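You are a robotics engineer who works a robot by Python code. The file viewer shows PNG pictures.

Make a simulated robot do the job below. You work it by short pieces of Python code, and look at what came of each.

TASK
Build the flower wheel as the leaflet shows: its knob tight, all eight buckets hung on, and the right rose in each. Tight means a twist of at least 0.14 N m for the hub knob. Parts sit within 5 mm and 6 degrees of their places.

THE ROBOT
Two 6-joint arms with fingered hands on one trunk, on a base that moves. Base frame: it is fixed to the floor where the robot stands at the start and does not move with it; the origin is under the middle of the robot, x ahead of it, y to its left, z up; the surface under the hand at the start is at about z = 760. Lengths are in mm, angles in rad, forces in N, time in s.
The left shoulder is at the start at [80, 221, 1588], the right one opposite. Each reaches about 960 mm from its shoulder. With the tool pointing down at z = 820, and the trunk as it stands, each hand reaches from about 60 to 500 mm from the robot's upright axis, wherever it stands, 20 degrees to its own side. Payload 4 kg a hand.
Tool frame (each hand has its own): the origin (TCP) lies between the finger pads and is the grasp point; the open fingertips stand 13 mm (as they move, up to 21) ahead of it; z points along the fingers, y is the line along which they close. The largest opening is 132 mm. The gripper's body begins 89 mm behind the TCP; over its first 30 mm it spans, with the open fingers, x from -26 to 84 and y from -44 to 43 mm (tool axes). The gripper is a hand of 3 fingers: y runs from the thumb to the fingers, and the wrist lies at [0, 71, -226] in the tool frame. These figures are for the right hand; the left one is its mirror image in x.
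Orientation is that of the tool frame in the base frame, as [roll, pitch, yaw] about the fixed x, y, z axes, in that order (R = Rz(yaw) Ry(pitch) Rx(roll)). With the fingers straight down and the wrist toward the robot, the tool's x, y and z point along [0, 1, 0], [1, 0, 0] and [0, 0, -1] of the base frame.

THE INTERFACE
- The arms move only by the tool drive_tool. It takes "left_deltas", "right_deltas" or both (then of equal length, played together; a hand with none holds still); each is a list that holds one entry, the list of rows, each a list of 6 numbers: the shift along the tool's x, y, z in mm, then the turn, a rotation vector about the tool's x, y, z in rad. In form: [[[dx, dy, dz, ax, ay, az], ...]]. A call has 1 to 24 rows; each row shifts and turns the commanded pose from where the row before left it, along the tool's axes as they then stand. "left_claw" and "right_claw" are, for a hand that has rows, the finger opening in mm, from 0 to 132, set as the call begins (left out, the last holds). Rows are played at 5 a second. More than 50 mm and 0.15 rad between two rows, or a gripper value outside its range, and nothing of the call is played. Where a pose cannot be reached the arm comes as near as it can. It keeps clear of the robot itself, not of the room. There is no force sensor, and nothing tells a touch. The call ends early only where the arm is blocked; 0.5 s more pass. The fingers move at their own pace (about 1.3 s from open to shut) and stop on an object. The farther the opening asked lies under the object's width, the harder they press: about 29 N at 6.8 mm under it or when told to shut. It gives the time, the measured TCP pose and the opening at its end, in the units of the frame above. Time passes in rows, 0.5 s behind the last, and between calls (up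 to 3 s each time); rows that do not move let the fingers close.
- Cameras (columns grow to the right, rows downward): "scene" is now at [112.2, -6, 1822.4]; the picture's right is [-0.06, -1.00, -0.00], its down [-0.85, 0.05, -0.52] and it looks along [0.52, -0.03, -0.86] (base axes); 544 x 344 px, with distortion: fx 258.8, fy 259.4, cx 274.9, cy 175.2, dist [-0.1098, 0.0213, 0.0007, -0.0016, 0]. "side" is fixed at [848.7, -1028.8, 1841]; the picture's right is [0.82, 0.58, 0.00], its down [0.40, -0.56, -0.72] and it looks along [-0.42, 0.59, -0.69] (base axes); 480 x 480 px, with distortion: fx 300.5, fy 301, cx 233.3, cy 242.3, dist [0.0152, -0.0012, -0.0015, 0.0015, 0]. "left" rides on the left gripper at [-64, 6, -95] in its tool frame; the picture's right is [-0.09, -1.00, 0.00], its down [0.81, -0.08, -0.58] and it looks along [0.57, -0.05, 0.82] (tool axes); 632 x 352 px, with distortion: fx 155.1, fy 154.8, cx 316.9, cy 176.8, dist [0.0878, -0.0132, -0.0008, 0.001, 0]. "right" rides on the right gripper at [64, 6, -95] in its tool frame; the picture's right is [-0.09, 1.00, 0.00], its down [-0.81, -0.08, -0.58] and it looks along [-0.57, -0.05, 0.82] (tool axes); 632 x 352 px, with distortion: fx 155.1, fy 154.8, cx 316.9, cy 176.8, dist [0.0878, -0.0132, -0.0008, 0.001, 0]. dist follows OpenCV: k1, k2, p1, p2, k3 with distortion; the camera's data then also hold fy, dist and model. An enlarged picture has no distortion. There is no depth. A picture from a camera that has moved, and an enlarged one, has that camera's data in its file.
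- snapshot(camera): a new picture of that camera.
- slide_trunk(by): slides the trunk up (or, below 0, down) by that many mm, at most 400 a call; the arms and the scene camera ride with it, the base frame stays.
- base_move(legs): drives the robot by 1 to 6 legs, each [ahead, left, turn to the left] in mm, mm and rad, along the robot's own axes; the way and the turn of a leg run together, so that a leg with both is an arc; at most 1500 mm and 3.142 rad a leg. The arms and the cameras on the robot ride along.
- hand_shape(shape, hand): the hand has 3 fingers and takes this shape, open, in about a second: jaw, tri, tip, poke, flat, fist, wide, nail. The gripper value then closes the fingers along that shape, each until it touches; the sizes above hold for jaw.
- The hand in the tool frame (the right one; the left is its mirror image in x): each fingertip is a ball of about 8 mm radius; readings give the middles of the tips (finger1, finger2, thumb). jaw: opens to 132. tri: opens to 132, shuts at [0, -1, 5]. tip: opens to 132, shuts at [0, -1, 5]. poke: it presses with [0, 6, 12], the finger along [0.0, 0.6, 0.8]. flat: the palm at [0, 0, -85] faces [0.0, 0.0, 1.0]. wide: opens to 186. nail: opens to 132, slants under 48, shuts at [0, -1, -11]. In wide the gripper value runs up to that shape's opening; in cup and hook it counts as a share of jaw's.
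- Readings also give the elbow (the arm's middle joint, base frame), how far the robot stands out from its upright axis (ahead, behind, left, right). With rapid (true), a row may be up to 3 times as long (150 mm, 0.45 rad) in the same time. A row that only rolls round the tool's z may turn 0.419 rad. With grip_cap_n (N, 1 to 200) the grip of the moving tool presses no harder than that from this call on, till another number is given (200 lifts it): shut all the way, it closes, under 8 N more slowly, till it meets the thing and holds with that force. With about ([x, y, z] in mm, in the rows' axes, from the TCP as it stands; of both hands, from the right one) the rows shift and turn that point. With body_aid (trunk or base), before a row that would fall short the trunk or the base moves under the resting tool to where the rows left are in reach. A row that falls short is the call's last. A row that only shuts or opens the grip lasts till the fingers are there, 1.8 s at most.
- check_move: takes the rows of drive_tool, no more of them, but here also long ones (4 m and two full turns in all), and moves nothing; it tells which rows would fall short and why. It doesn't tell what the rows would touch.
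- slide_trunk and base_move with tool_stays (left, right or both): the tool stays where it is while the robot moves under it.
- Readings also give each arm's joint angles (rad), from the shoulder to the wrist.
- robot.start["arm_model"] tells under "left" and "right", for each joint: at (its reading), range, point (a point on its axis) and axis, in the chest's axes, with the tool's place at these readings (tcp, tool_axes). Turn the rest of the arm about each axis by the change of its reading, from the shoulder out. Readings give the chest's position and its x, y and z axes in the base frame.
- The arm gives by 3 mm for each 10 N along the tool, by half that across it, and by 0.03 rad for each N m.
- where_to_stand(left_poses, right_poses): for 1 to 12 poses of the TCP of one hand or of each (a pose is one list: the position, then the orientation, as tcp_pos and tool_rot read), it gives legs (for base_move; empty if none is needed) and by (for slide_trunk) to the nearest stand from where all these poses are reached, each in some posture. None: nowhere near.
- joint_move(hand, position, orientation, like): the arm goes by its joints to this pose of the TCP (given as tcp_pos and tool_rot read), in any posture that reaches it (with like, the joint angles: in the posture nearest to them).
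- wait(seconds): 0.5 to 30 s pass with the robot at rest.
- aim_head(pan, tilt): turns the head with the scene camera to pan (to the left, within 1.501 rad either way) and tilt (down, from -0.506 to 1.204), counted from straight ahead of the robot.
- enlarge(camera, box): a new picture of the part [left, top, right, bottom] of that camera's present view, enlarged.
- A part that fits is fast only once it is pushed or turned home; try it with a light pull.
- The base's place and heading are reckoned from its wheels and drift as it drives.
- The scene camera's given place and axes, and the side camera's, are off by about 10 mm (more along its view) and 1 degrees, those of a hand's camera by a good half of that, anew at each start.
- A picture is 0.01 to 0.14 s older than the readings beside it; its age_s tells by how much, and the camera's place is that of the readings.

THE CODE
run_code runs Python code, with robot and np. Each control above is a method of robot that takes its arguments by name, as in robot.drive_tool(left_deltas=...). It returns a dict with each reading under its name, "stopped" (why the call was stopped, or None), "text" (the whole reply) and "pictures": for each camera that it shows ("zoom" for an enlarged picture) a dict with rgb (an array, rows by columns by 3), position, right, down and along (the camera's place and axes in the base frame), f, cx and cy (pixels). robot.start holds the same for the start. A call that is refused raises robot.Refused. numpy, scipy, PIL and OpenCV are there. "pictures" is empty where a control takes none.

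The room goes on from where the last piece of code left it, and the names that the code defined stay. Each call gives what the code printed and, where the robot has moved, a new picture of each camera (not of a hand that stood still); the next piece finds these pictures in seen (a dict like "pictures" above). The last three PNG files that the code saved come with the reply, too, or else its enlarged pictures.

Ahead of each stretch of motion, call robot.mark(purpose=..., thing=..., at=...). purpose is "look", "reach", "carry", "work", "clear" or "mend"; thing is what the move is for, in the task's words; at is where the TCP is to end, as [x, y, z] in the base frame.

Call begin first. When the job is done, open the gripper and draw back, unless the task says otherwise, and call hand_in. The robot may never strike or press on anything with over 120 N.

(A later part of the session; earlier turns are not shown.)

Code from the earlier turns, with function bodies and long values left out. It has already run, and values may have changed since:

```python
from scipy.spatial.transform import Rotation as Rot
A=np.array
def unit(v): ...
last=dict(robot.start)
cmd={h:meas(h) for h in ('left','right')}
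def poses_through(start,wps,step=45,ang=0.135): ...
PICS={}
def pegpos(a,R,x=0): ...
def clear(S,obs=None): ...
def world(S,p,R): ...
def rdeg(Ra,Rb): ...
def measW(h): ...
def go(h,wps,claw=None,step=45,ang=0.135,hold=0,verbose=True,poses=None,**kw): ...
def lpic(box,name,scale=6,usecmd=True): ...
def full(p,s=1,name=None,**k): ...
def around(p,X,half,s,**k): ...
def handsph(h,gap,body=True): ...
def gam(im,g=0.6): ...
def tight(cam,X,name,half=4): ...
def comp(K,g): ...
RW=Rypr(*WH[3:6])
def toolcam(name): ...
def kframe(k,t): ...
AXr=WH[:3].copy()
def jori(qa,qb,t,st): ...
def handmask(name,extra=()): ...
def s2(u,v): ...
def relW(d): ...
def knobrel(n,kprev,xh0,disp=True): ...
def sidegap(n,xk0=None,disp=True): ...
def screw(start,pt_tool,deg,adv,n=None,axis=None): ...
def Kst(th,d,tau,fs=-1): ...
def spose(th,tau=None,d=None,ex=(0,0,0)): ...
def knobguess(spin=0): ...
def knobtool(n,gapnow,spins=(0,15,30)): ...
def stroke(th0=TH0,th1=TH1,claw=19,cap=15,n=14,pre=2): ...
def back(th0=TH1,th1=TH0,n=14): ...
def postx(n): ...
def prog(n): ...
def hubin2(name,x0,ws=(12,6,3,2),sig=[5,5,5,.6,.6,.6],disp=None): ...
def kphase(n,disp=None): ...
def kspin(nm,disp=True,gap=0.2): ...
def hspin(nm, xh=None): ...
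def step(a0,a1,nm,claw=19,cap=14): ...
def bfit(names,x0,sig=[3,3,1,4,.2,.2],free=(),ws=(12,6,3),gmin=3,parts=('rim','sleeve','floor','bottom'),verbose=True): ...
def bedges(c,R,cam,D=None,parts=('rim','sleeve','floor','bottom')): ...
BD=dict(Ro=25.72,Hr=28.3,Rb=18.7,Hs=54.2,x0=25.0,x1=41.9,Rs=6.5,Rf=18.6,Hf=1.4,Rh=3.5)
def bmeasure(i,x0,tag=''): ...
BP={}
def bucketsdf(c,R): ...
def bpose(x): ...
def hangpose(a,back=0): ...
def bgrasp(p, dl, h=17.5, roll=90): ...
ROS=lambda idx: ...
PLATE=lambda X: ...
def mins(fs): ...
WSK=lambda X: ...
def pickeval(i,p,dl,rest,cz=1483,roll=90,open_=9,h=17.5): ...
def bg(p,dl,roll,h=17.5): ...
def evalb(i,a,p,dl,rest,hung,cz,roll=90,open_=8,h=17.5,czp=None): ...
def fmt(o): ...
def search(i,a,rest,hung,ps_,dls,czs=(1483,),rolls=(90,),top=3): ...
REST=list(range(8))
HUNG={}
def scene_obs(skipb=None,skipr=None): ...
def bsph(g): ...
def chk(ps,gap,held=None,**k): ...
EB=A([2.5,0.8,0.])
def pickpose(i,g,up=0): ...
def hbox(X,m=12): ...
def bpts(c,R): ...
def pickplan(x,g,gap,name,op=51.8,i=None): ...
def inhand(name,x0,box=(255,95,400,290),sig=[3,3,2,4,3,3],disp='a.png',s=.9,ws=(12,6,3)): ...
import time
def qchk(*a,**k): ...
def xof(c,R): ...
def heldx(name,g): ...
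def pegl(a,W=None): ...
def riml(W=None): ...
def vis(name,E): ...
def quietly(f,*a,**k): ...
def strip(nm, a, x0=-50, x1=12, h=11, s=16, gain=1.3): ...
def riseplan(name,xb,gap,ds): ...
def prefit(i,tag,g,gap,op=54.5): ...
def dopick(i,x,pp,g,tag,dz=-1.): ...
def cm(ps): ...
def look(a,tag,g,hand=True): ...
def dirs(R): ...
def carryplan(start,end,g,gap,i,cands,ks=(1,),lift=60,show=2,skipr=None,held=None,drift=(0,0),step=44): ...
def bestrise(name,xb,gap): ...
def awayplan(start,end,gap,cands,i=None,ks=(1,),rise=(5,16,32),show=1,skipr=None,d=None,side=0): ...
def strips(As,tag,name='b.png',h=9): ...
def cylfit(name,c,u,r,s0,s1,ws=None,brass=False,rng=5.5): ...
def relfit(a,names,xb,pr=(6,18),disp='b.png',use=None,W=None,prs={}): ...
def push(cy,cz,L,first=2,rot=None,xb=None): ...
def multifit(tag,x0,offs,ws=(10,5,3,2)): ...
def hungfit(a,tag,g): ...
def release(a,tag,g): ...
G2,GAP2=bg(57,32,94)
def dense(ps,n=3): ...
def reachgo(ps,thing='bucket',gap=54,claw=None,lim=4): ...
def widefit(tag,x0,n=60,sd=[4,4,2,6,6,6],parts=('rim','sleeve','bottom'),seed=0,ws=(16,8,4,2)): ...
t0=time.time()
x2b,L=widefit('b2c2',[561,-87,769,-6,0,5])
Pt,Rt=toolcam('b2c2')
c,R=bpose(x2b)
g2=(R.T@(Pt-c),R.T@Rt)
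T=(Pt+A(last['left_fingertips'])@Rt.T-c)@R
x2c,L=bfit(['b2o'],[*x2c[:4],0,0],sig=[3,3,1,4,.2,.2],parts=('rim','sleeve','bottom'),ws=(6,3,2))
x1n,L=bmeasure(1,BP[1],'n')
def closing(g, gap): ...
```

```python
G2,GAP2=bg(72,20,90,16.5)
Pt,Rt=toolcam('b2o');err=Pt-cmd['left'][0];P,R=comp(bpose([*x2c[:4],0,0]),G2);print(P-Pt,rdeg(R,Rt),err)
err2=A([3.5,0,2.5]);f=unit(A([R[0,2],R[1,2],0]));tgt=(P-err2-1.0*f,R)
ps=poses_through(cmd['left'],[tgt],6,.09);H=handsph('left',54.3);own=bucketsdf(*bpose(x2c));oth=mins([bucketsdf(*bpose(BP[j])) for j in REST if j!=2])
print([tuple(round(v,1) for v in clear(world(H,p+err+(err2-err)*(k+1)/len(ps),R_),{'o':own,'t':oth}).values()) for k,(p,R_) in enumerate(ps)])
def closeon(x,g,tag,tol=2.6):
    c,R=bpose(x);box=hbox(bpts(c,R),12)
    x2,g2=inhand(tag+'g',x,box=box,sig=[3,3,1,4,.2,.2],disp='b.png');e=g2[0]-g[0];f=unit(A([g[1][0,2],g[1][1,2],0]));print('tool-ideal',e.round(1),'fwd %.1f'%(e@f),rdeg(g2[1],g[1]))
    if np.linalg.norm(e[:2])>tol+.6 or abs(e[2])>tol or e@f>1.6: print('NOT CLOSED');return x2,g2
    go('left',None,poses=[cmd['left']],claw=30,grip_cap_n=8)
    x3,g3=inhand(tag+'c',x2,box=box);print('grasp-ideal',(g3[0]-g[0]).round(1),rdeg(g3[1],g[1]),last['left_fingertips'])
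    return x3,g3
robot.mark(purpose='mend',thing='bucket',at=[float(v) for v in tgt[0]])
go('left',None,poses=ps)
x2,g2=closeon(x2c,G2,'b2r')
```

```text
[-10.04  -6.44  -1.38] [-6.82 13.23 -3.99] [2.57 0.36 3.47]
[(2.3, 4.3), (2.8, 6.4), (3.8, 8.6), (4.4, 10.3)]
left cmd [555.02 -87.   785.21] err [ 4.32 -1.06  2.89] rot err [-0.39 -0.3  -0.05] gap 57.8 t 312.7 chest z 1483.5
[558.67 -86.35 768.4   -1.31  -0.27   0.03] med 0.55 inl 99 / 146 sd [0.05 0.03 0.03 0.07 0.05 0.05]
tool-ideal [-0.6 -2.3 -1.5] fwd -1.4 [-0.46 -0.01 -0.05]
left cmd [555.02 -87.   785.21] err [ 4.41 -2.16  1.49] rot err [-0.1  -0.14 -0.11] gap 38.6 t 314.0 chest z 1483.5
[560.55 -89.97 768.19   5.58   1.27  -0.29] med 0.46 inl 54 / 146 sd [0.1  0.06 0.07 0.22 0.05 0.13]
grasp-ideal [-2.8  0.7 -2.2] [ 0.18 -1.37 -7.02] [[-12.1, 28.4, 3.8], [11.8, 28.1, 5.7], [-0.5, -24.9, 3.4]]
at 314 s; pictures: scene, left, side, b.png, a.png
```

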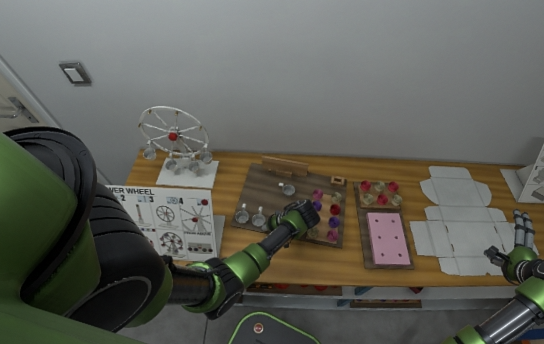

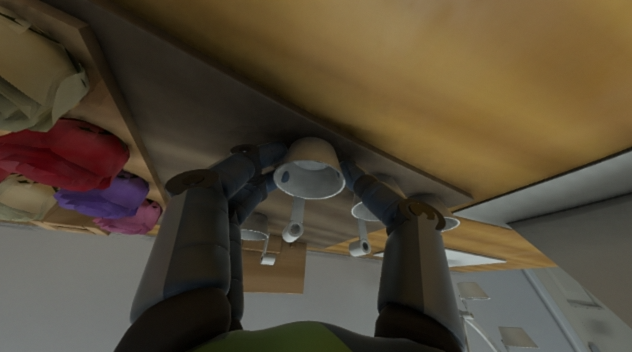

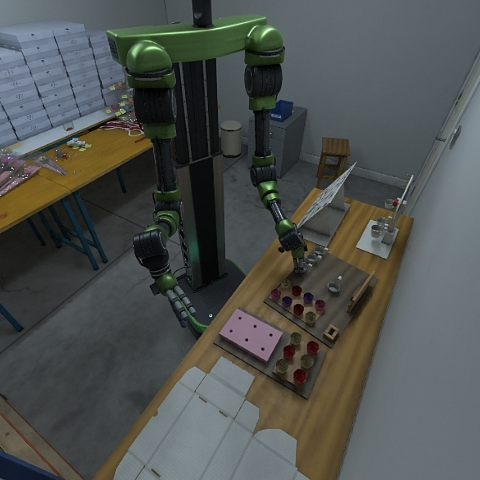

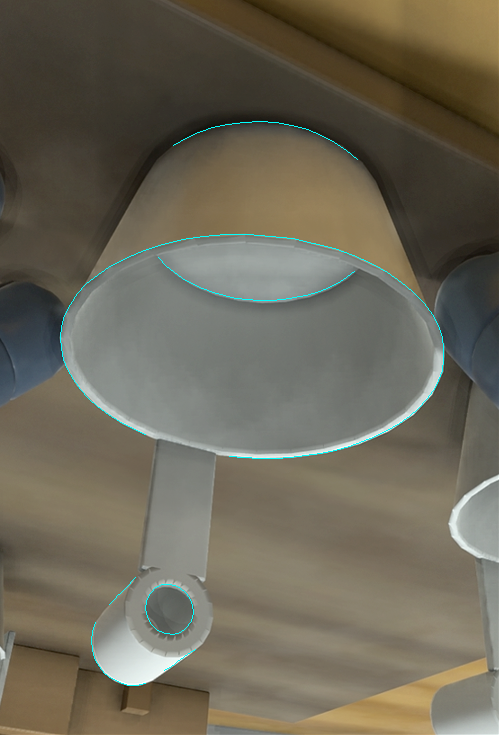

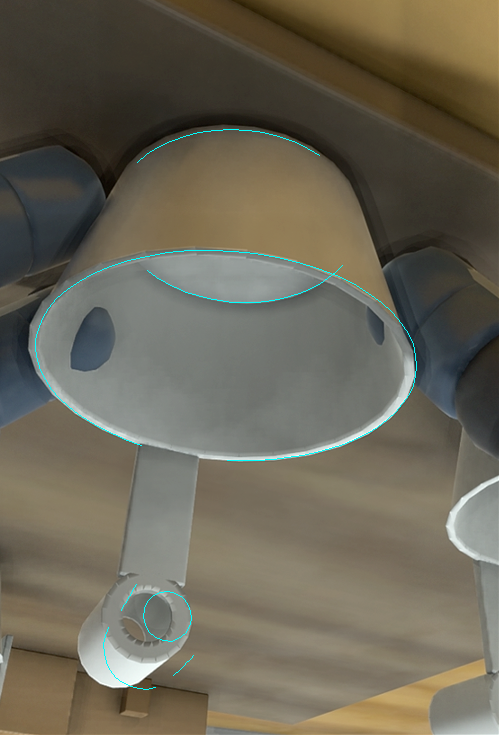

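```python
def gof(tag,x):
    Pt,Rt=toolcam(tag);c,R=bpose(x);g=(R.T@(Pt-c),R.T@Rt)
    T=(Pt+A(last['left_fingertips'])@Rt.T-c)@R;print('tips r,az,z',np.c_[np.hypot(T[:,0],T[:,1]),np.degrees(np.arctan2(T[:,1],T[:,0])),T[:,2]].round(1).tolist());return g
x2,L=widefit('b2rc',x2,n=24,sd=[1.5,1.5,1,4,2,2],parts=('rim','sleeve','bottom','floor'))
gam(full(PICS['b2rc'],1.,gain=1.3,lines=[e for _,e in L]),.8).save('a.png');g2=gof('b2rc',x2);print(g2[0]-G2[0],rdeg(g2[1],G2[1]))
Ph,Rh_=comp(hangpose(22.5,25),g2);Ph=Ph-A([3.2,.5,1.2]);print(Ph)
c=[[[x0,-30,z0],[x1,110,z1]] for x0,z0 in((620,900),(600,890)) for x1,z1 in((705,975),(715,990))]
ps=carryplan(cmd['left'],(Ph,Rh_),g2,40,2,c,ks=(.8,1,1.3),lift=55,drift=(0,-1))
P_,R_=comp(hangpose(22.5,-2),g2);chk([(P_-EB,R_)],54)
```

```text
[559.13 -90.74 769.04   1.51   1.84   0.31] [84, 83, 83, 83, 83, 82, 82, 81]
tips r,az,z [[27.8, -95.3, 10.1], [28.2, -46.4, 16.4], [27.7, 106.5, 13.5]]
[-1.64  1.44 -3.01] [-0.44 -1.98 -2.95]
[ 737.2   222.3  1002.49]
35 [[620, -30, 900], [705, 110, 975]] 1 n 13 e 0.0 ext 623 dq 0.12 q5 -1.93 | wheel 39@12 board 9@0 buckets 14@0 | held: wheel 7@12 board 8@0 buckets 23@0 | q [ 0.5  0.3  1.6 -0.7 -1.7 -1.4]
35 [[620, -30, 900], [705, 110, 975]] 1.3 n 13 e 0.0 ext 623 dq 0.12 q5 -1.93 | wheel 39@12 board 9@0 buckets 14@0 | held: wheel 7@12 board 8@0 buckets 23@0 | q [ 0.5  0.3  1.6 -0.7 -1.7 -1.4]
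n 1 e 0.0 ext 589 dq 0.91 q5 -1.65 | wheel 14@0 | held:  | q [ 0.5  0.4  1.4 -0.7 -1.7 -1.4]
at 314 s; pictures: a.png
```

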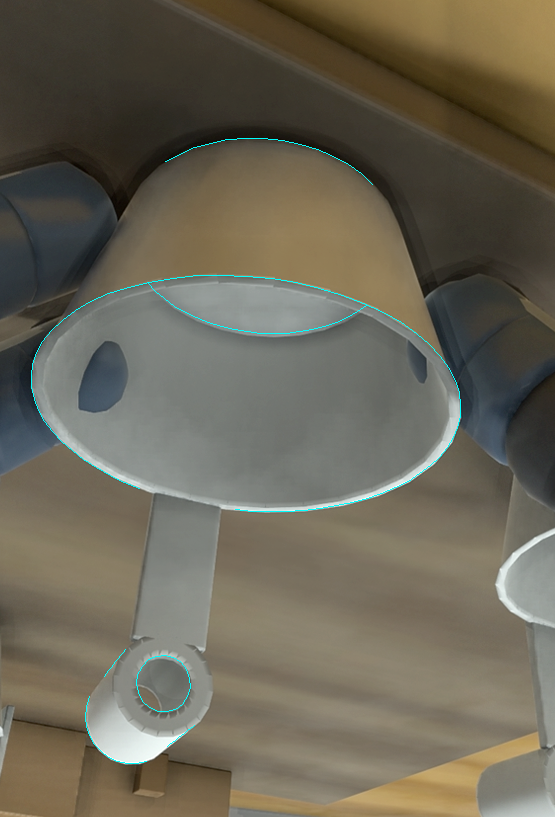

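```python
def look(a,tag,g,hand=True):
    X=AXr+RW@pegpos(a,130,-20);R=cmd['left'][1]@g[1].T;c=measW('left')[0]-R@g[0]
    box=hbox(np.vstack([bpts(c,R),[AXr+RW@pegpos(a,130,0)]]),14)
    lpic(box,tag);handmask(tag);tight('side',X,tag+'d');tight('scene',X,tag+'s')
    xb,L=widefit(tag,heldx(tag,g),n=9,sd=[.6,.6,.6,1.5,1.5,1.5],parts=('rim','sleeve','bottom','floor'),ws=(10,5,3,2))
    Pt,Rt=toolcam(tag);c,R=bpose(xb);g2=(R.T@(Pt-c),R.T@Rt);print('in hand shift',(g2[0]-g[0]).round(2),rdeg(g2[1],g[1]))
    if hand: gam(full(PICS[tag],1,gain=1.5,lines=vis(tag,[e for _,e in L]+pegl(a)+riml())),.8).save('a.png')
    return xb,g2
robot.mark(purpose='carry',thing='bucket',at=[float(v) for v in Ph])
go('left',None,poses=ps);REST.remove(2)
xb,g2=look(22.5,'b2h',g2);d=relfit(22.5,['b2h','b2hd','b2hs'],xb,prs={0:(3,12)});strip('b2hd',22.5).save('c.png')
```

```text
left cmd [ 737.2   222.3  1002.49] err [4.64 0.41 0.91] rot err [ 0.   -0.04 -0.12] gap 37.1 t 317.9 chest z 1483.7
[744.13 221.85 984.82   0.24  -3.08   3.62] [60, 58, 55, 53, 52, 51, 50, 49]
in hand shift [-0.91 -0.98  1.49] [-3.62  3.1   1.19]
b2h n [0.78 0.62] peg -0.10 (dr -0.20 s43) sleeve 0.00 (dr 0.00 s17) -> rel along n -1.81
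b2hd n [0.54 0.84] peg -1.55 (dr -0.30 s52) sleeve -4.00 (dr 0.00 s47) -> rel along n -3.56
b2hs n [0.9  0.43] peg 4.90 (dr 0.00 s3) sleeve 3.40 (dr 0.00 s9) -> rel along n -3.85
model [-28.6   -2.83   0.48] corr [ 0.14 -2.14] res [ 0.1 -1.4 -4.4  2.4  2.4] => sleeve-peg [-28.6   -2.69  -1.66] tilt [ 3.71 -3.01 -1.32]
at 318 s; pictures: scene, left, side, a.png, b.png, c.png
```

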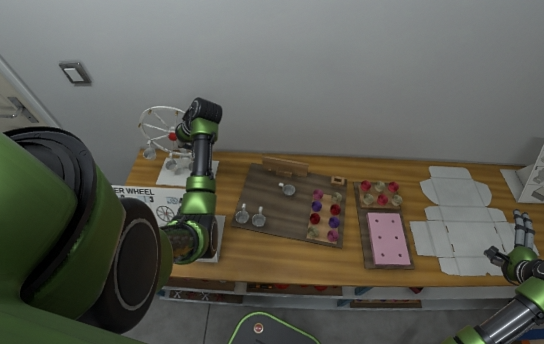

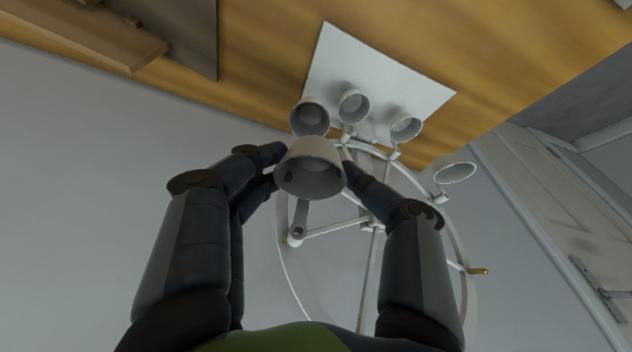

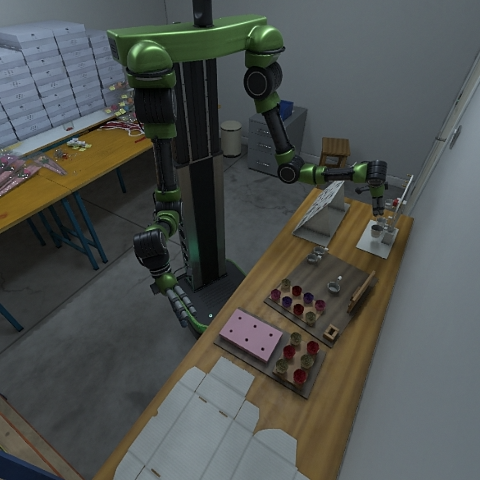

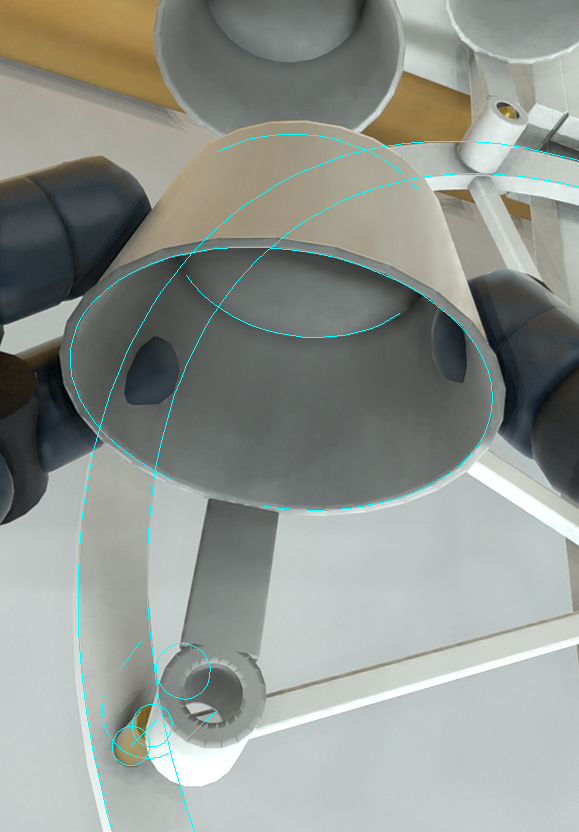

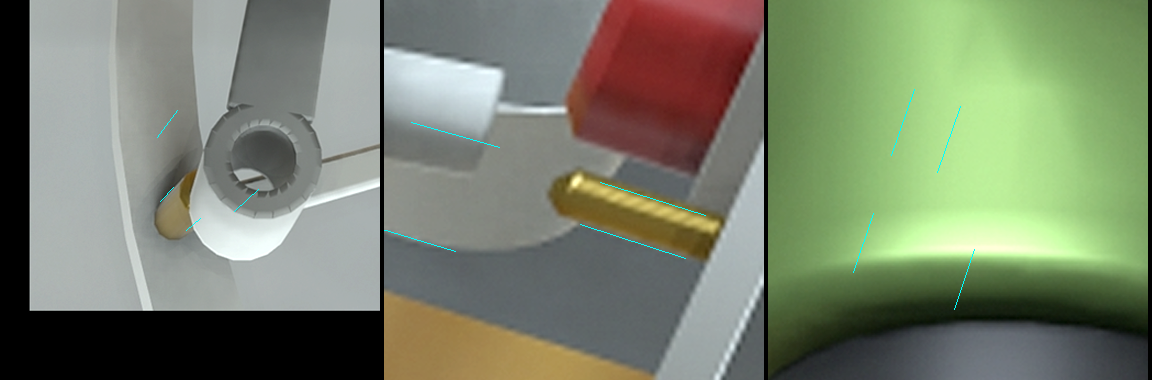

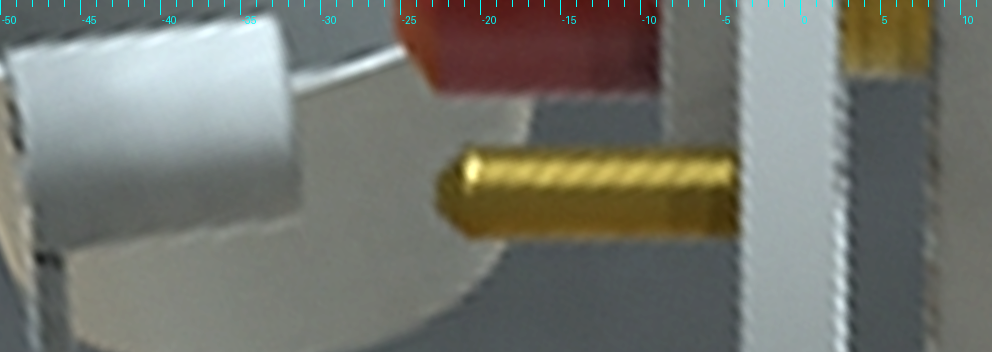

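```python
x0=xb.copy();x0[2]+=2;x0[4]=-7;x0[5]=0;x0[3]=4
xb,L=widefit('b2h',x0,n=45,sd=[2,2,2,4,3,3],parts=('rim','sleeve','bottom','floor'))
gam(full(PICS['b2h'],1,gain=1.5,lines=vis('b2h',[e for _,e in L]+pegl(22.5)+riml())),.8).save('a.png');g2n=gof('b2h',xb)
d=relfit(22.5,['b2h','b2hd'],xb,prs={0:(3,12)})
```

```text
[740.21 220.59 987.65   9.56  -4.12   3.  ] [86, 84, 83, 82, 76, 71, 70, 70]
tips r,az,z [[28.0, -97.9, 10.5], [27.9, -48.3, 15.7], [26.5, 92.3, 11.6]]
b2h n [0.78 0.62] peg -0.10 (dr -0.20 s43) sleeve 0.00 (dr 0.00 s277) -> rel along n 4.81
b2hd n [0.54 0.84] peg -1.55 (dr -0.30 s52) sleeve -1.35 (dr -0.10 s100) -> rel along n 5.12
model [-33.46   2.8    4.05] corr [-0.03  0.23] res [-0.   0.2  0.1 -0.1] => sleeve-peg [-33.46   2.77   4.27] tilt [ 3.43 -3.79  8.  ]
at 318 s; pictures: a.png, b.png
```

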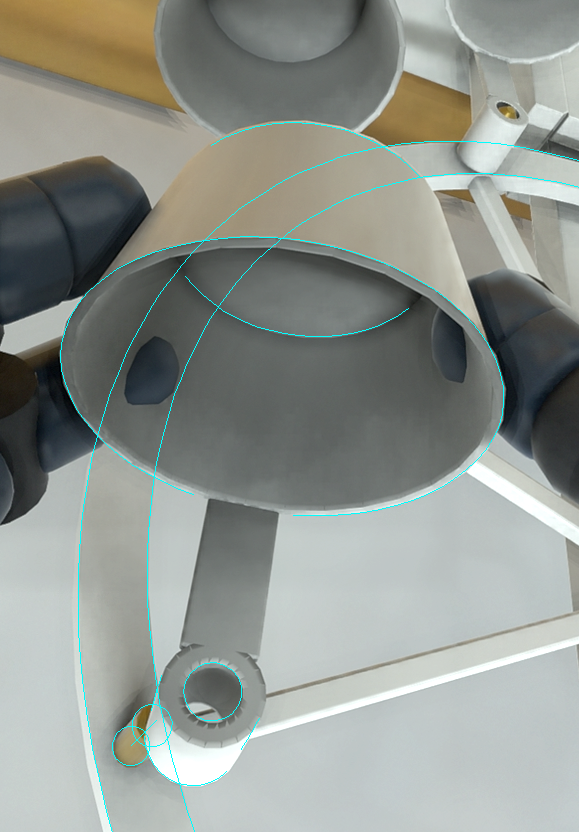

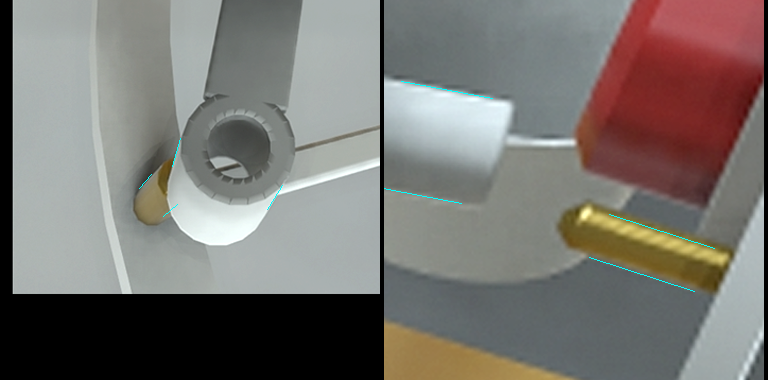

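```python
def align(xb,d,adv,rot,n=3):
    P,R=cmd['left'];c,Rb=bpose(xb);S=c+Rb@[BD['x1'],0,BD['Hs']]-(measW('left')[0]-P);ps=[]
    for t in np.arange(1,n+1)/n:
        Q=Rot.from_rotvec(RW@np.radians(rot)*t).as_matrix();ps.append((S+Q@(P-S)+RW@A([adv,-d[1],-d[2]])*t,Q@R))
    return ps
ps=align(xb,d,6.,A([-3.4,3.2,-8.]),n=2);chk(ps+[(ps[-1][0]+RW@[25,0,0],ps[-1][1])],54)
robot.mark(purpose='carry',thing='bucket',at=[float(v) for v in ps[-1][0]])
go('left',None,poses=ps)
xb,g2=look(22.5,'b2i',g2n);gof('b2i',xb);d=relfit(22.5,['b2i','b2id'],xb,prs={0:(3,10)});strip('b2id',22.5).save('c.png')
```

```text
n 3 e 0.0 ext 591 dq 0.10 q5 -1.65 | wheel 17@2 | held:  | q [ 0.5  0.4  1.4 -0.6 -1.6 -1.5]
left cmd [ 741.1   222.46 1000.24] err [ 3.74  0.12 -0.34] rot err [-0.11  0.04  0.  ] gap 37.1 t 318.9 chest z 1483.7
[741.73 219.97 985.76   1.87  -0.21  -0.7 ] [75, 75, 74, 74, 74, 72, 63, 55]
in hand shift [ 0.64  0.25 -0.37] [ 0.42 -0.46  0.04]
tips r,az,z [[27.6, -96.5, 9.9], [28.1, -46.9, 15.3], [26.7, 90.9, 11.3]]
b2i n [0.97 0.26] peg 1.00 (dr -0.10 s3) sleeve 0.00 (dr 0.00 s147) -> rel along n -0.59
b2id n [0.54 0.84] peg -1.55 (dr -0.30 s51) sleeve -1.00 (dr 0.30 s64) -> rel along n 0.43
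model [-28.19   0.55  -0.49] corr [-1.28  1.35] res [-0.9  0.9  0.4 -0.3] => sleeve-peg [-28.19  -0.73   0.86] tilt [-0.65 -0.21  0.21]
at 319 s; pictures: scene, left, side, a.png, b.png, c.png
```

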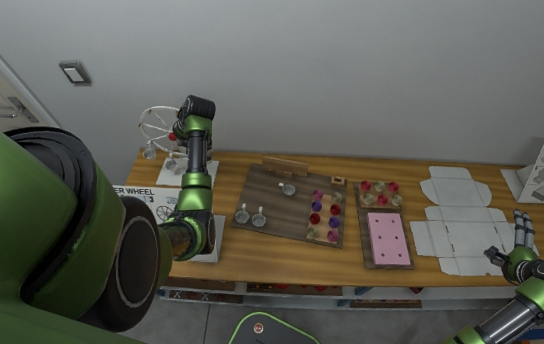

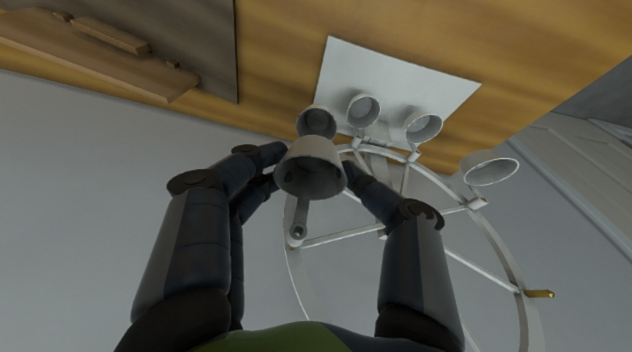

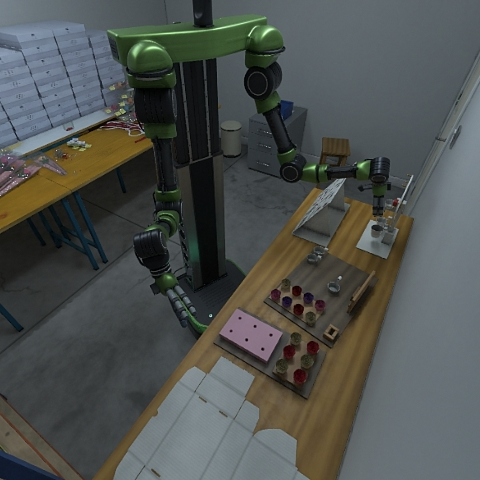

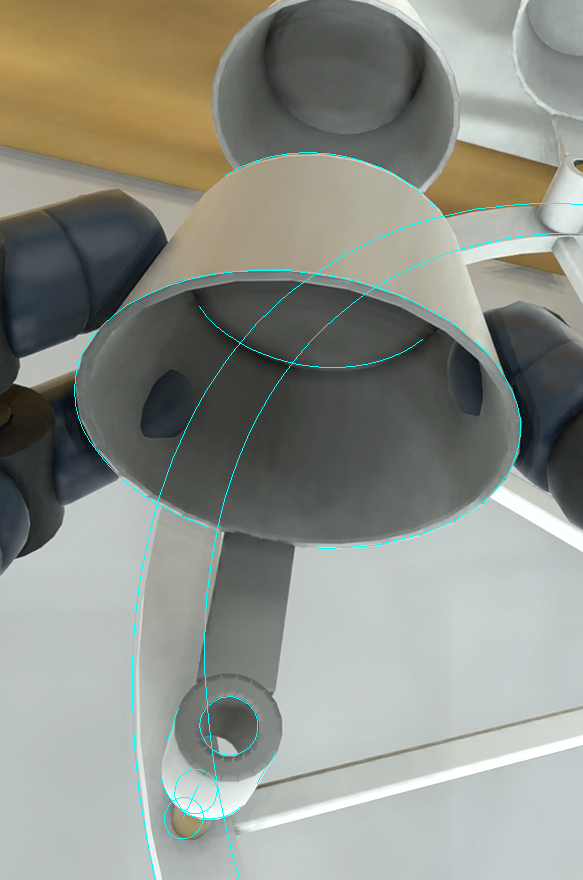

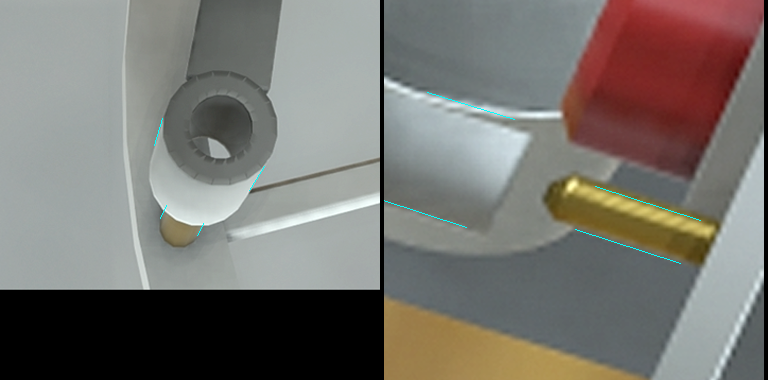

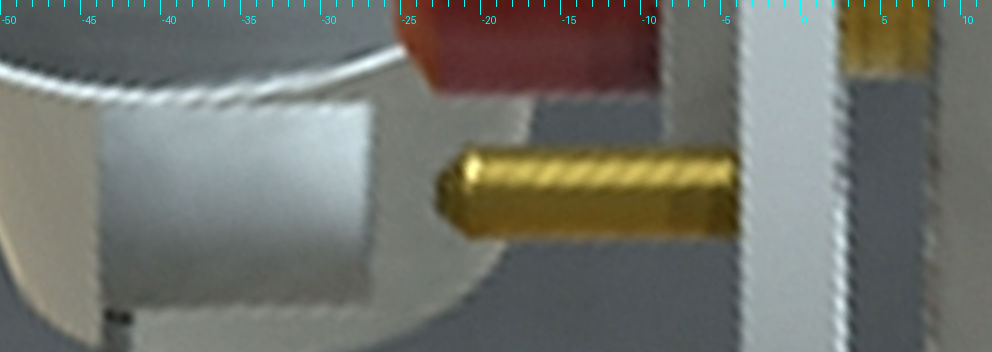

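```python
push(.2,.5,26.8,first=2.5)
xb,g2b=look(22.5,'b2j',g2);strip('b2jd',22.5).save('c.png')
```

```text
n 5 e 0.0 ext 592 dq 0.03 q5 -1.63 | wheel 14@4 | held:  | q [ 0.5  0.4  1.4 -0.6 -1.6 -1.5]
left cmd [ 767.88  223.44 1000.75] err [3.47 1.31 1.55] rot err [-0.08 -0.07  0.12] gap 37.1 t 320.4 chest z 1483.7
[768.15 221.06 986.28   1.8   -0.66  -0.64] [85, 84, 84, 83, 83, 83, 65, 57]
in hand shift [0.06 0.07 0.01] [-0.    0.39  0.16]
at 320 s; pictures: scene, left, side, a.png, c.png
```

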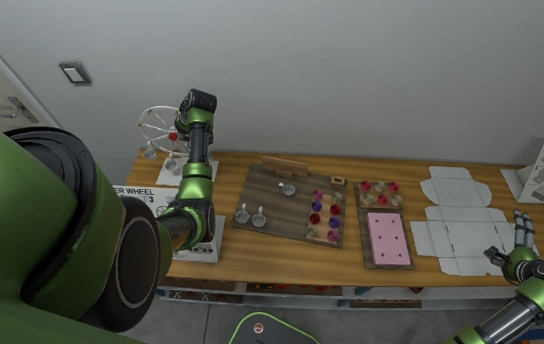

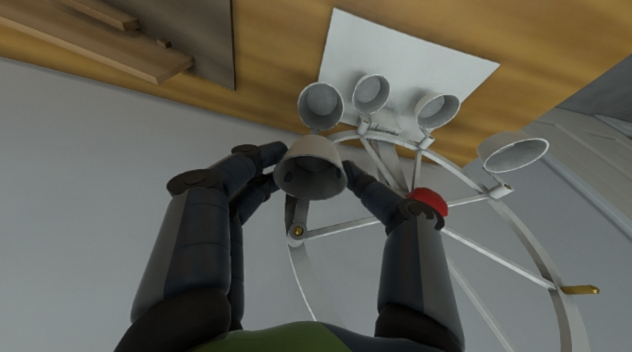

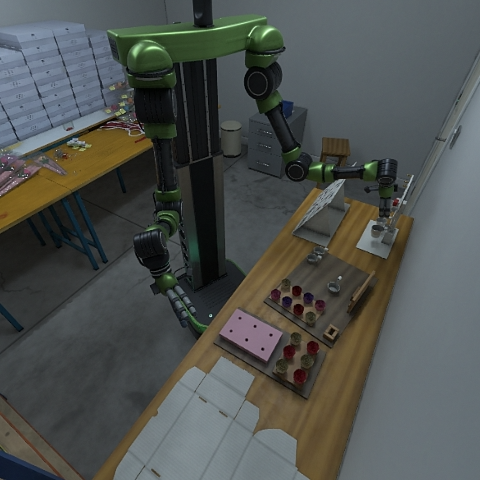

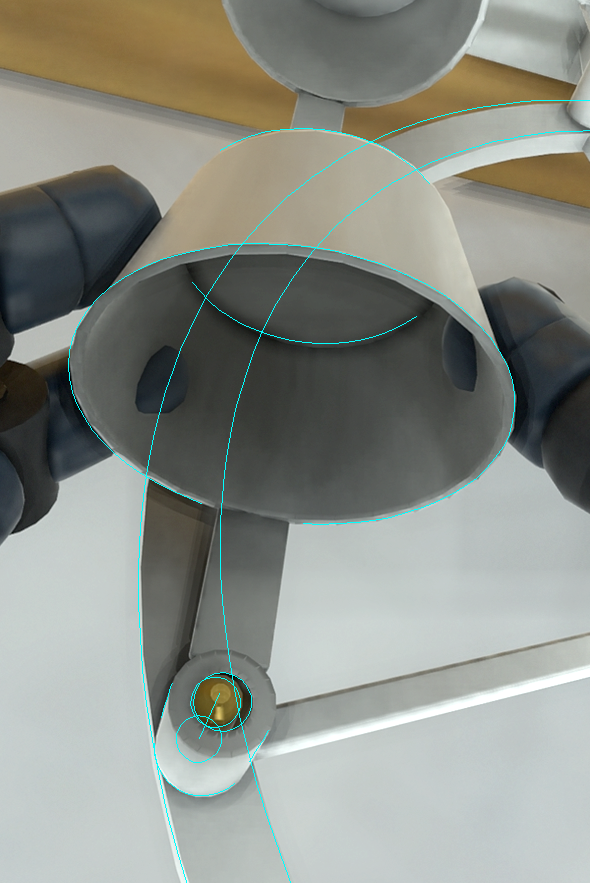

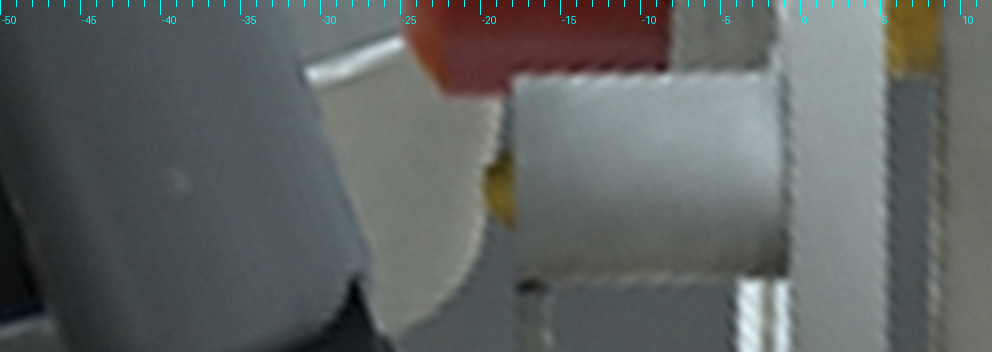

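```python
xb=release(22.5,'b2l',g2b);dd,sd=bestrise('b2l',xb,54)
def tipsof(g,gap): 
    T=g[0]+A([[-12,gap/2+8.3,5],[12,gap/2+8.3,5],[0,-gap/2-8.8,4]])@g[1].T;return T[:,2]
def search2(i,a,rest,hung,ps_,dls,rolls,hs=(17.5,),czs=(1483,),top=4,lo=13.5,hi_=23,czp=None):
    r=[]
    for cz in czs:
     for p in ps_:
      for dl in dls:
        for ro in rolls:
          for h in hs:
            z=tipsof(*bg(p,dl,ro,h))
            if z.min()<lo or z.max()>hi_: continue
            o=evalb(i,a,p,dl,rest,hung,cz,ro,open_=10,h=h,czp=czp)
            if o: r.append((o['score'],p,dl,ro,h,cz,z.round(1),o))
    r.sort(key=lambda t:-t[0])
    for t in r[:top]: print('B%d->%s'%(i,a),'s %.2f'%t[0],t[1:7],fmt(t[7]))
    return r
for k in((78,-33,95),(68,28,84),(70,30,84),(68,-18,90),(57,32,94)): print(k,tipsof(*bg(*k)))
r=search2(1,157.5,[0,1,7],list(HUNG),(70,75,80),(-46,-42,-38,-34),(87,90,93,96),hs=(14,17.5))
r=search2(1,157.5,[0,1,7],list(HUNG),(70,75,80),(26,30,34,38),(84,87,90,93),hs=(15,17.5))
```

```text
left cmd [ 767.88  223.44 1000.75] err [3.27 1.31 1.35] rot err [-0.08 -0.07  0.12] gap 54.1 t 321.8 chest z 1483.7
[769.96 220.78 982.07   1.39  -5.81  -0.28] [101, 100, 98, 59, 53, 49, 48, 46, 43, 35, 28, 26]
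nominal [766.7  220.95 986.41]
rise dir 1 side 2.5 {'o': 2.1, 'w': 18.3, 'h': 57.0}
(78, -33, 95) [12.95 17.92 17.5 ]
(68, 28, 84) [14.49 23.43 17.5 ]
(70, 30, 84) [14.65 22.82 17.5 ]
(68, -18, 90) [12.08 21.07 17.5 ]
(57, 32, 94) [ 7.86 20.9  17.5 ]
B1->157.5 s 1.36 (80, -46, 90, 17.5, 1483, array([14.4, 18.6, 17.5])) oth 7 ros 143 strap 10 lf 126 lfb 119 lf0 60 wh 9 hung 52 ext0 567 ext 663 q0 [ 0.  -0.1  1.5 -0.6 -0.9 -1.9] q [ 1.   0.7  1.   0.  -1.  -2.9]
B1->157.5 s 1.31 (80, -42, 93, 17.5, 1483, array([13.9, 18. , 17.5])) oth 7 ros 143 strap 10 lf 124 lfb 118 lf0 61 wh 10 hung 53 ext0 568 ext 661 q0 [ 0.  -0.1  1.5 -0.6 -0.9 -1.8] q [ 1.   0.7  1.   0.  -1.  -2.9]
B1->157.5 s 1.00 (80, -46, 87, 17.5, 1483, array([15. , 19.1, 17.5])) oth 5 ros 142 strap 11 lf 126 lfb 119 lf0 61 wh 11 hung 53 ext0 568 ext 664 q0 [ 0.  -0.1  1.5 -0.6 -1.  -1.8] q [ 1.   0.7  1.   0.  -1.  -2.9]
B1->157.5 s 0.95 (80, -42, 90, 17.5, 1483, array([14.4, 18.6, 17.5])) oth 5 ros 142 strap 12 lf 124 lfb 118 lf0 62 wh 11 hung 53 ext0 569 ext 662 q0 [ 0.  -0.1  1.5 -0.6 -1.  -1.8] q [ 1.   0.7  1.  -0.  -1.  -2.9]
B1->157.5 s 0.60 (70, 26, 84, 17.5, 1483, array([14.7, 22.8, 17.5])) oth 3 ros 112 strap 7 lf 120 lfb 107 lf0 95 wh 4 hung 56 ext0 611 ext 667 q0 [-0.1  0.   1.3 -0.6 -1.7 -0.5] q [ 0.9  0.7  1.  -0.7 -1.4 -1.4]
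B1->157.5 s 0.56 (70, 30, 87, 17.5, 1483, array([13.5, 21.7, 17.5])) oth 4 ros 109 strap 7 lf 120 lfb 108 lf0 96 wh 3 hung 54 ext0 615 ext 669 q0 [-0.1  0.   1.3 -0.6 -1.8 -0.5] q [ 0.9  0.7  1.  -0.7 -1.5 -1.3]
B1->157.5 s 0.46 (75, 26, 84, 17.5, 1483, array([15.1, 21.3, 17.5])) oth 3 ros 116 strap 7 lf 135 lfb 116 lf0 96 wh 3 hung 55 ext0 615 ext 682 q0 [-0.1  0.1  1.3 -0.6 -1.8 -0.6] q [ 0.9  0.8  0.9 -0.7 -1.5 -1.4]
B1->157.5 s 0.36 (75, 30, 87, 17.5, 1483, array([14.3, 20.5, 17.5])) oth 4 ros 114 strap 7 lf 136 lfb 117 lf0 96 wh 2 hung 54 ext0 618 ext 684 q0 [-0.1  0.1  1.3 -0.6 -1.8 -0.6] q [ 0.9  0.8  0.9 -0.7 -1.5 -1.4]
at 322 s; pictures: scene, left, side, c.png, a.png
```

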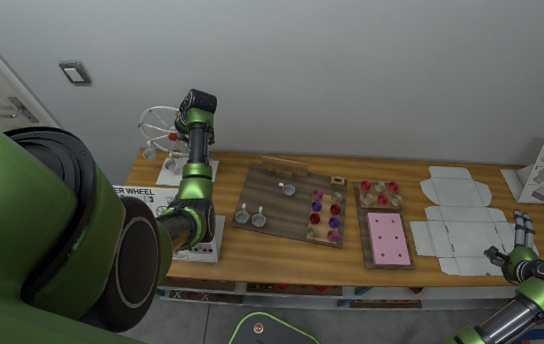

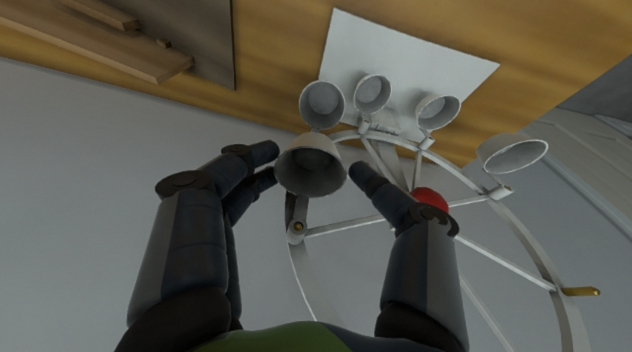

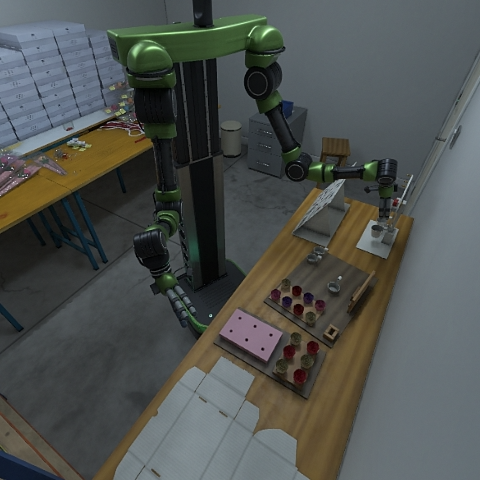

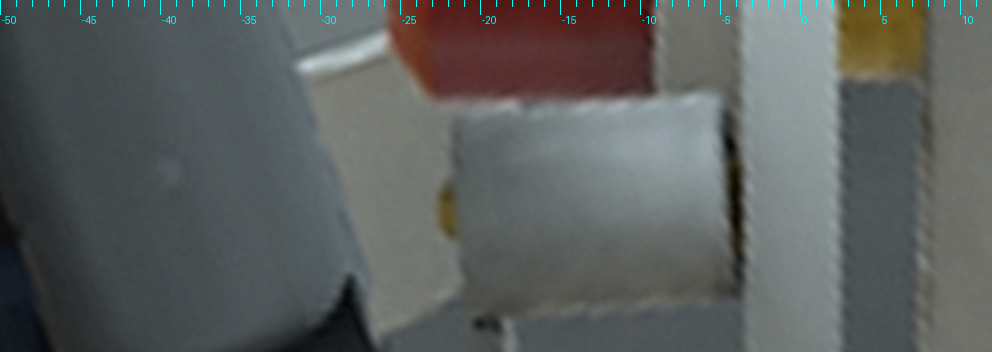

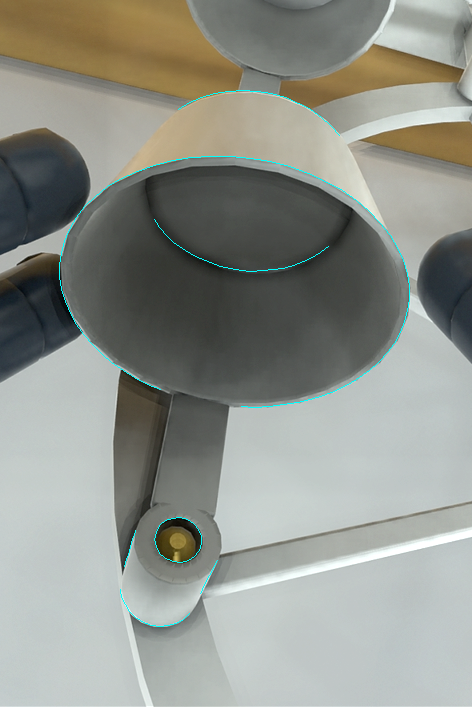

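```python
print([ (round(j['range'][0],2),round(j['range'][1],2)) for j in robot.start['arm_model']['left']['joints']] if 'joints' in robot.start['arm_model']['left'] else robot.start['arm_model']['left'].keys())
G1,GAP1=bg(80,-43,91,18.5);print(tipsof(G1,GAP1),fmt(evalb(1,157.5,80,-43,REST,list(HUNG),1483,91,open_=11,h=18.5)));Pp,Rp=pickpose(1,G1,32);Pp=Pp+[-1.5,0,-1]
c=[[o,[x1,60,z1],[585,-5,885]] for o in([-20,-20,5],[-25,-30,0]) for x1,z1 in((680,990),(660,970),(690,960))]
ps=awayplan(cmd['left'],(Pp,Rp),54,c,i=1,ks=(1,1.4,1.8),d=dd,side=sd,show=1)
reachgo(ps)
x1,pp=prefit(1,'b1p',G1,GAP1);strips(list(HUNG),'s5')
```

```text
dict_keys(['at', 'range', 'point', 'axis', 'slides', 'tcp', 'tool_axes'])
[15.25 19.41 18.5 ] oth 6 ros 142 strap 11 lf 125 lfb 119 lf0 61 wh 10 hung 54 ext0 567 ext 662 q0 [ 0.  -0.1  1.5 -0.6 -1.  -1.8] q [ 1.   0.7  1.   0.  -1.  -2.9]
8 [[-20, -20, 5], [680, 60, 990], [585, -5, 885]] 1.8 n 13 e 0.0 ext 588 dq 0.16 q5 -1.75 | wheel 19@0 board 38@12 buckets 17@12 hung 2@1 | held:  | q [ 0.  -0.2  1.7 -0.6 -1.  -1.9]
last stretch {'buckets': 13}
left cmd [570.25 -13.97 820.81] err [2.77 0.14 0.19] rot err [ 0.    0.04 -0.13] gap 53.7 t 325.5 chest z 1483.7
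[575.83 -15.99 769.08  -5.84  -0.14  -0.06] med 0.35 inl 134 / 146 sd [0.04 0.04 0.04 0.09 0.06 0.06]
shift [ 0.8 -0.4  1.5 -0.  -0.1 -0.1]
own/oth/ros [(24, 6.9, 15.1, 143.4), (18, 3.2, 13.1, 143.0), (12, 2.2, 11.0, 142.6), (6, 3.0, 8.8, 142.2), (0, 4.5, 6.8, 141.8)]
at 326 s; pictures: scene, left, side, a.png, b.png
```

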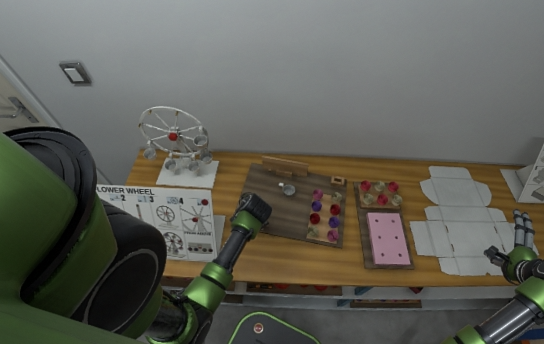

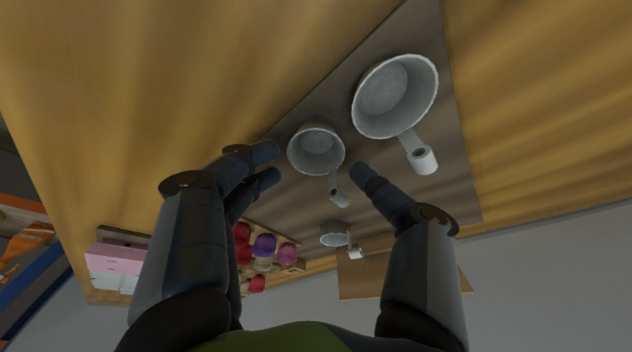

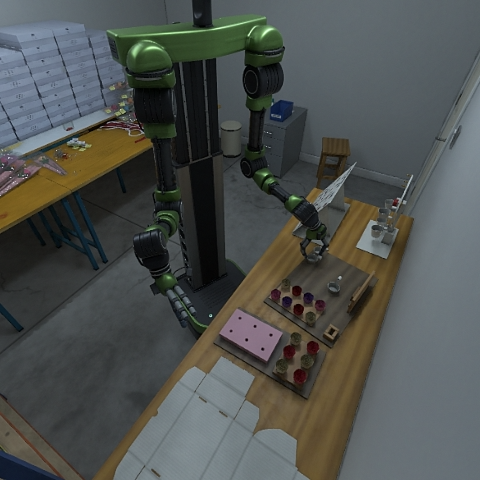

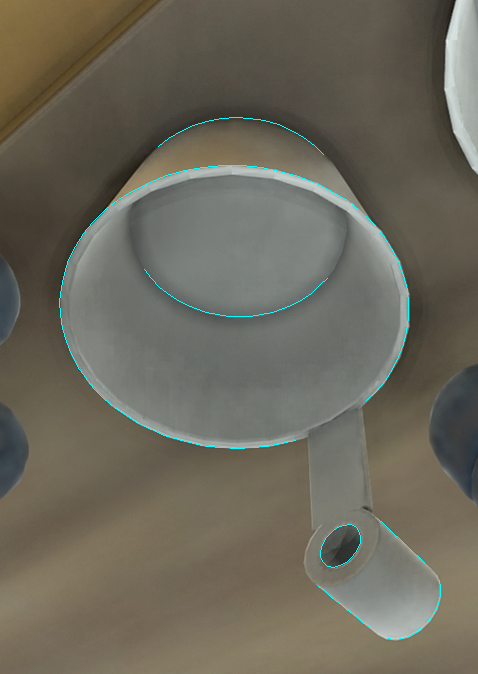

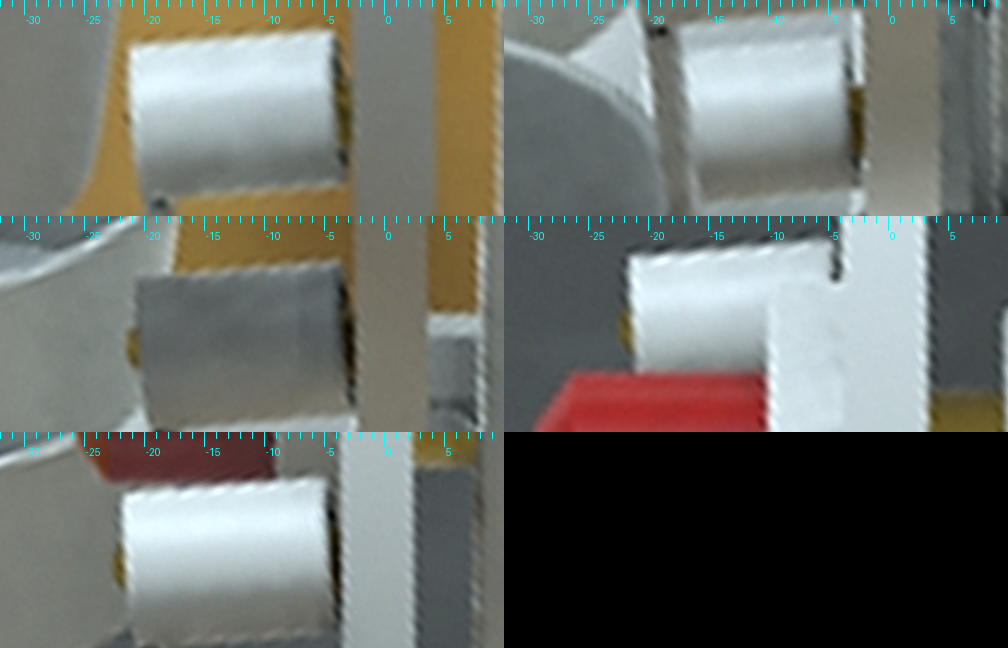

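```python
def dopick(i,x,pp,g,tag,dz=-1.,dxy=(0,0)):
    o=A([*dxy,dz]);robot.mark(purpose='reach',thing='bucket',at=[float(v) for v in pp[1][0]+o])
    mid=((cmd['left'][0]+pp[0][0])/2,pp[0][1])
    go('left',None,poses=[mid,(pp[0][0]+o/2,pp[0][1]),(pp[1][0]+o,pp[1][1])])
    x3,g3=closeon(x,g,tag)
    if tag+'c' in PICS:
        x3,L=widefit(tag+'c',x3,n=12,sd=[1,1,.7,3,1.5,1.5],parts=('rim','sleeve','bottom','floor'));gam(full(PICS[tag+'c'],1.,gain=1.3,lines=[e for _,e in L]),.8).save('a.png')
        g3=gof(tag+'c',x3);print('final grasp-ideal',(g3[0]-g[0]).round(1),rdeg(g3[1],g[1]))
    return x3,g3
x1,g1=dopick(1,x1,pp,G1,'b1',dz=-1,dxy=(-.7,0))
Ph,Rh_=comp(hangpose(157.5,25),g1);Ph=Ph-A([2.8,-1.5,-2.]);print(Ph)
c=[[[x0,30,z0],[x1,160,z1],[x2,400,z2]] for x0,z0 in((640,930),(660,920)) for x1,z1,x2,z2 in((700,1000,702,1020),(705,1020,705,1030),(695,1030,700,1040))]
ps=carryplan(cmd['left'],(Ph,Rh_),g1,40,1,c,ks=(.8,1,1.3),lift=60,drift=(2,-2))
```

```text
left cmd [573.25 -15.5  789.8 ] err [ 3.76 -1.16  0.7 ] rot err [ 0.    0.04 -0.12] gap 53.7 t 326.6 chest z 1483.7
[576.11 -15.69 768.63  -5.69  -0.25  -0.08] med 0.4 inl 112 / 146 sd [0.04 0.04 0.04 0.08 0.05 0.05]
tool-ideal [-0.7 -1.6 -0.4] fwd 0.6 [ 0.1   0.26 -0.2 ]
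left cmd [573.25 -15.5  789.8 ] err [ 3.76 -1.16  0.8 ] rot err [ 0.    0.04 -0.12] gap 40.2 t 327.9 chest z 1483.7
[575.21 -17.57 768.53  -1.15   0.33  -0.75] med 0.6 inl 50 / 146 sd [0.06 0.05 0.06 0.29 0.09 0.1 ]
grasp-ideal [-0.2  0.  -0.2] [ 0.78 -0.3  -4.74] [[-11.2, 29.3, 4.8], [12.2, 29.2, 6.1], [-0.5, -26.6, 3.7]]
[574.98 -17.71 768.63  12.93  -1.19   1.08] [54, 54, 54, 53, 52, 51, 51, 50]
tips r,az,z [[29.2, -173.3, 15.9], [30.2, -127.3, 18.9], [28.6, 27.0, 17.6]]
final grasp-ideal [ 0.8  0.5 -0.4] [ -1.25   1.   -18.82]
[ 733.71  462.91 1010.17]
3 [[640, 30, 930], [695, 160, 1030], [700, 400, 1040]] 0.8 n 47 e 0.0 ext 660 dq 0.14 q5 -1.40 | leaflet 19@11 wheel 8@44 board 15@0 buckets 11@0 hung 16@33 | held: wheel 6@46 board 8@0 buckets 16@0 hung 24@30 | q [ 1.1  0.7  1.   0.3 -1.1  3. ]
3 [[660, 30, 920], [695, 160, 1030], [700, 400, 1040]] 0.8 n 47 e 0.0 ext 660 dq 0.14 q5 -1.40 | leaflet 21@11 wheel 8@44 board 15@0 buckets 11@0 hung 15@33 | held: wheel 6@46 board 8@0 buckets 16@0 hung 24@30 | q [ 1.1  0.7  1.   0.3 -1.1  3. ]
at 328 s; pictures: scene, left, side, b.png, a.png
```

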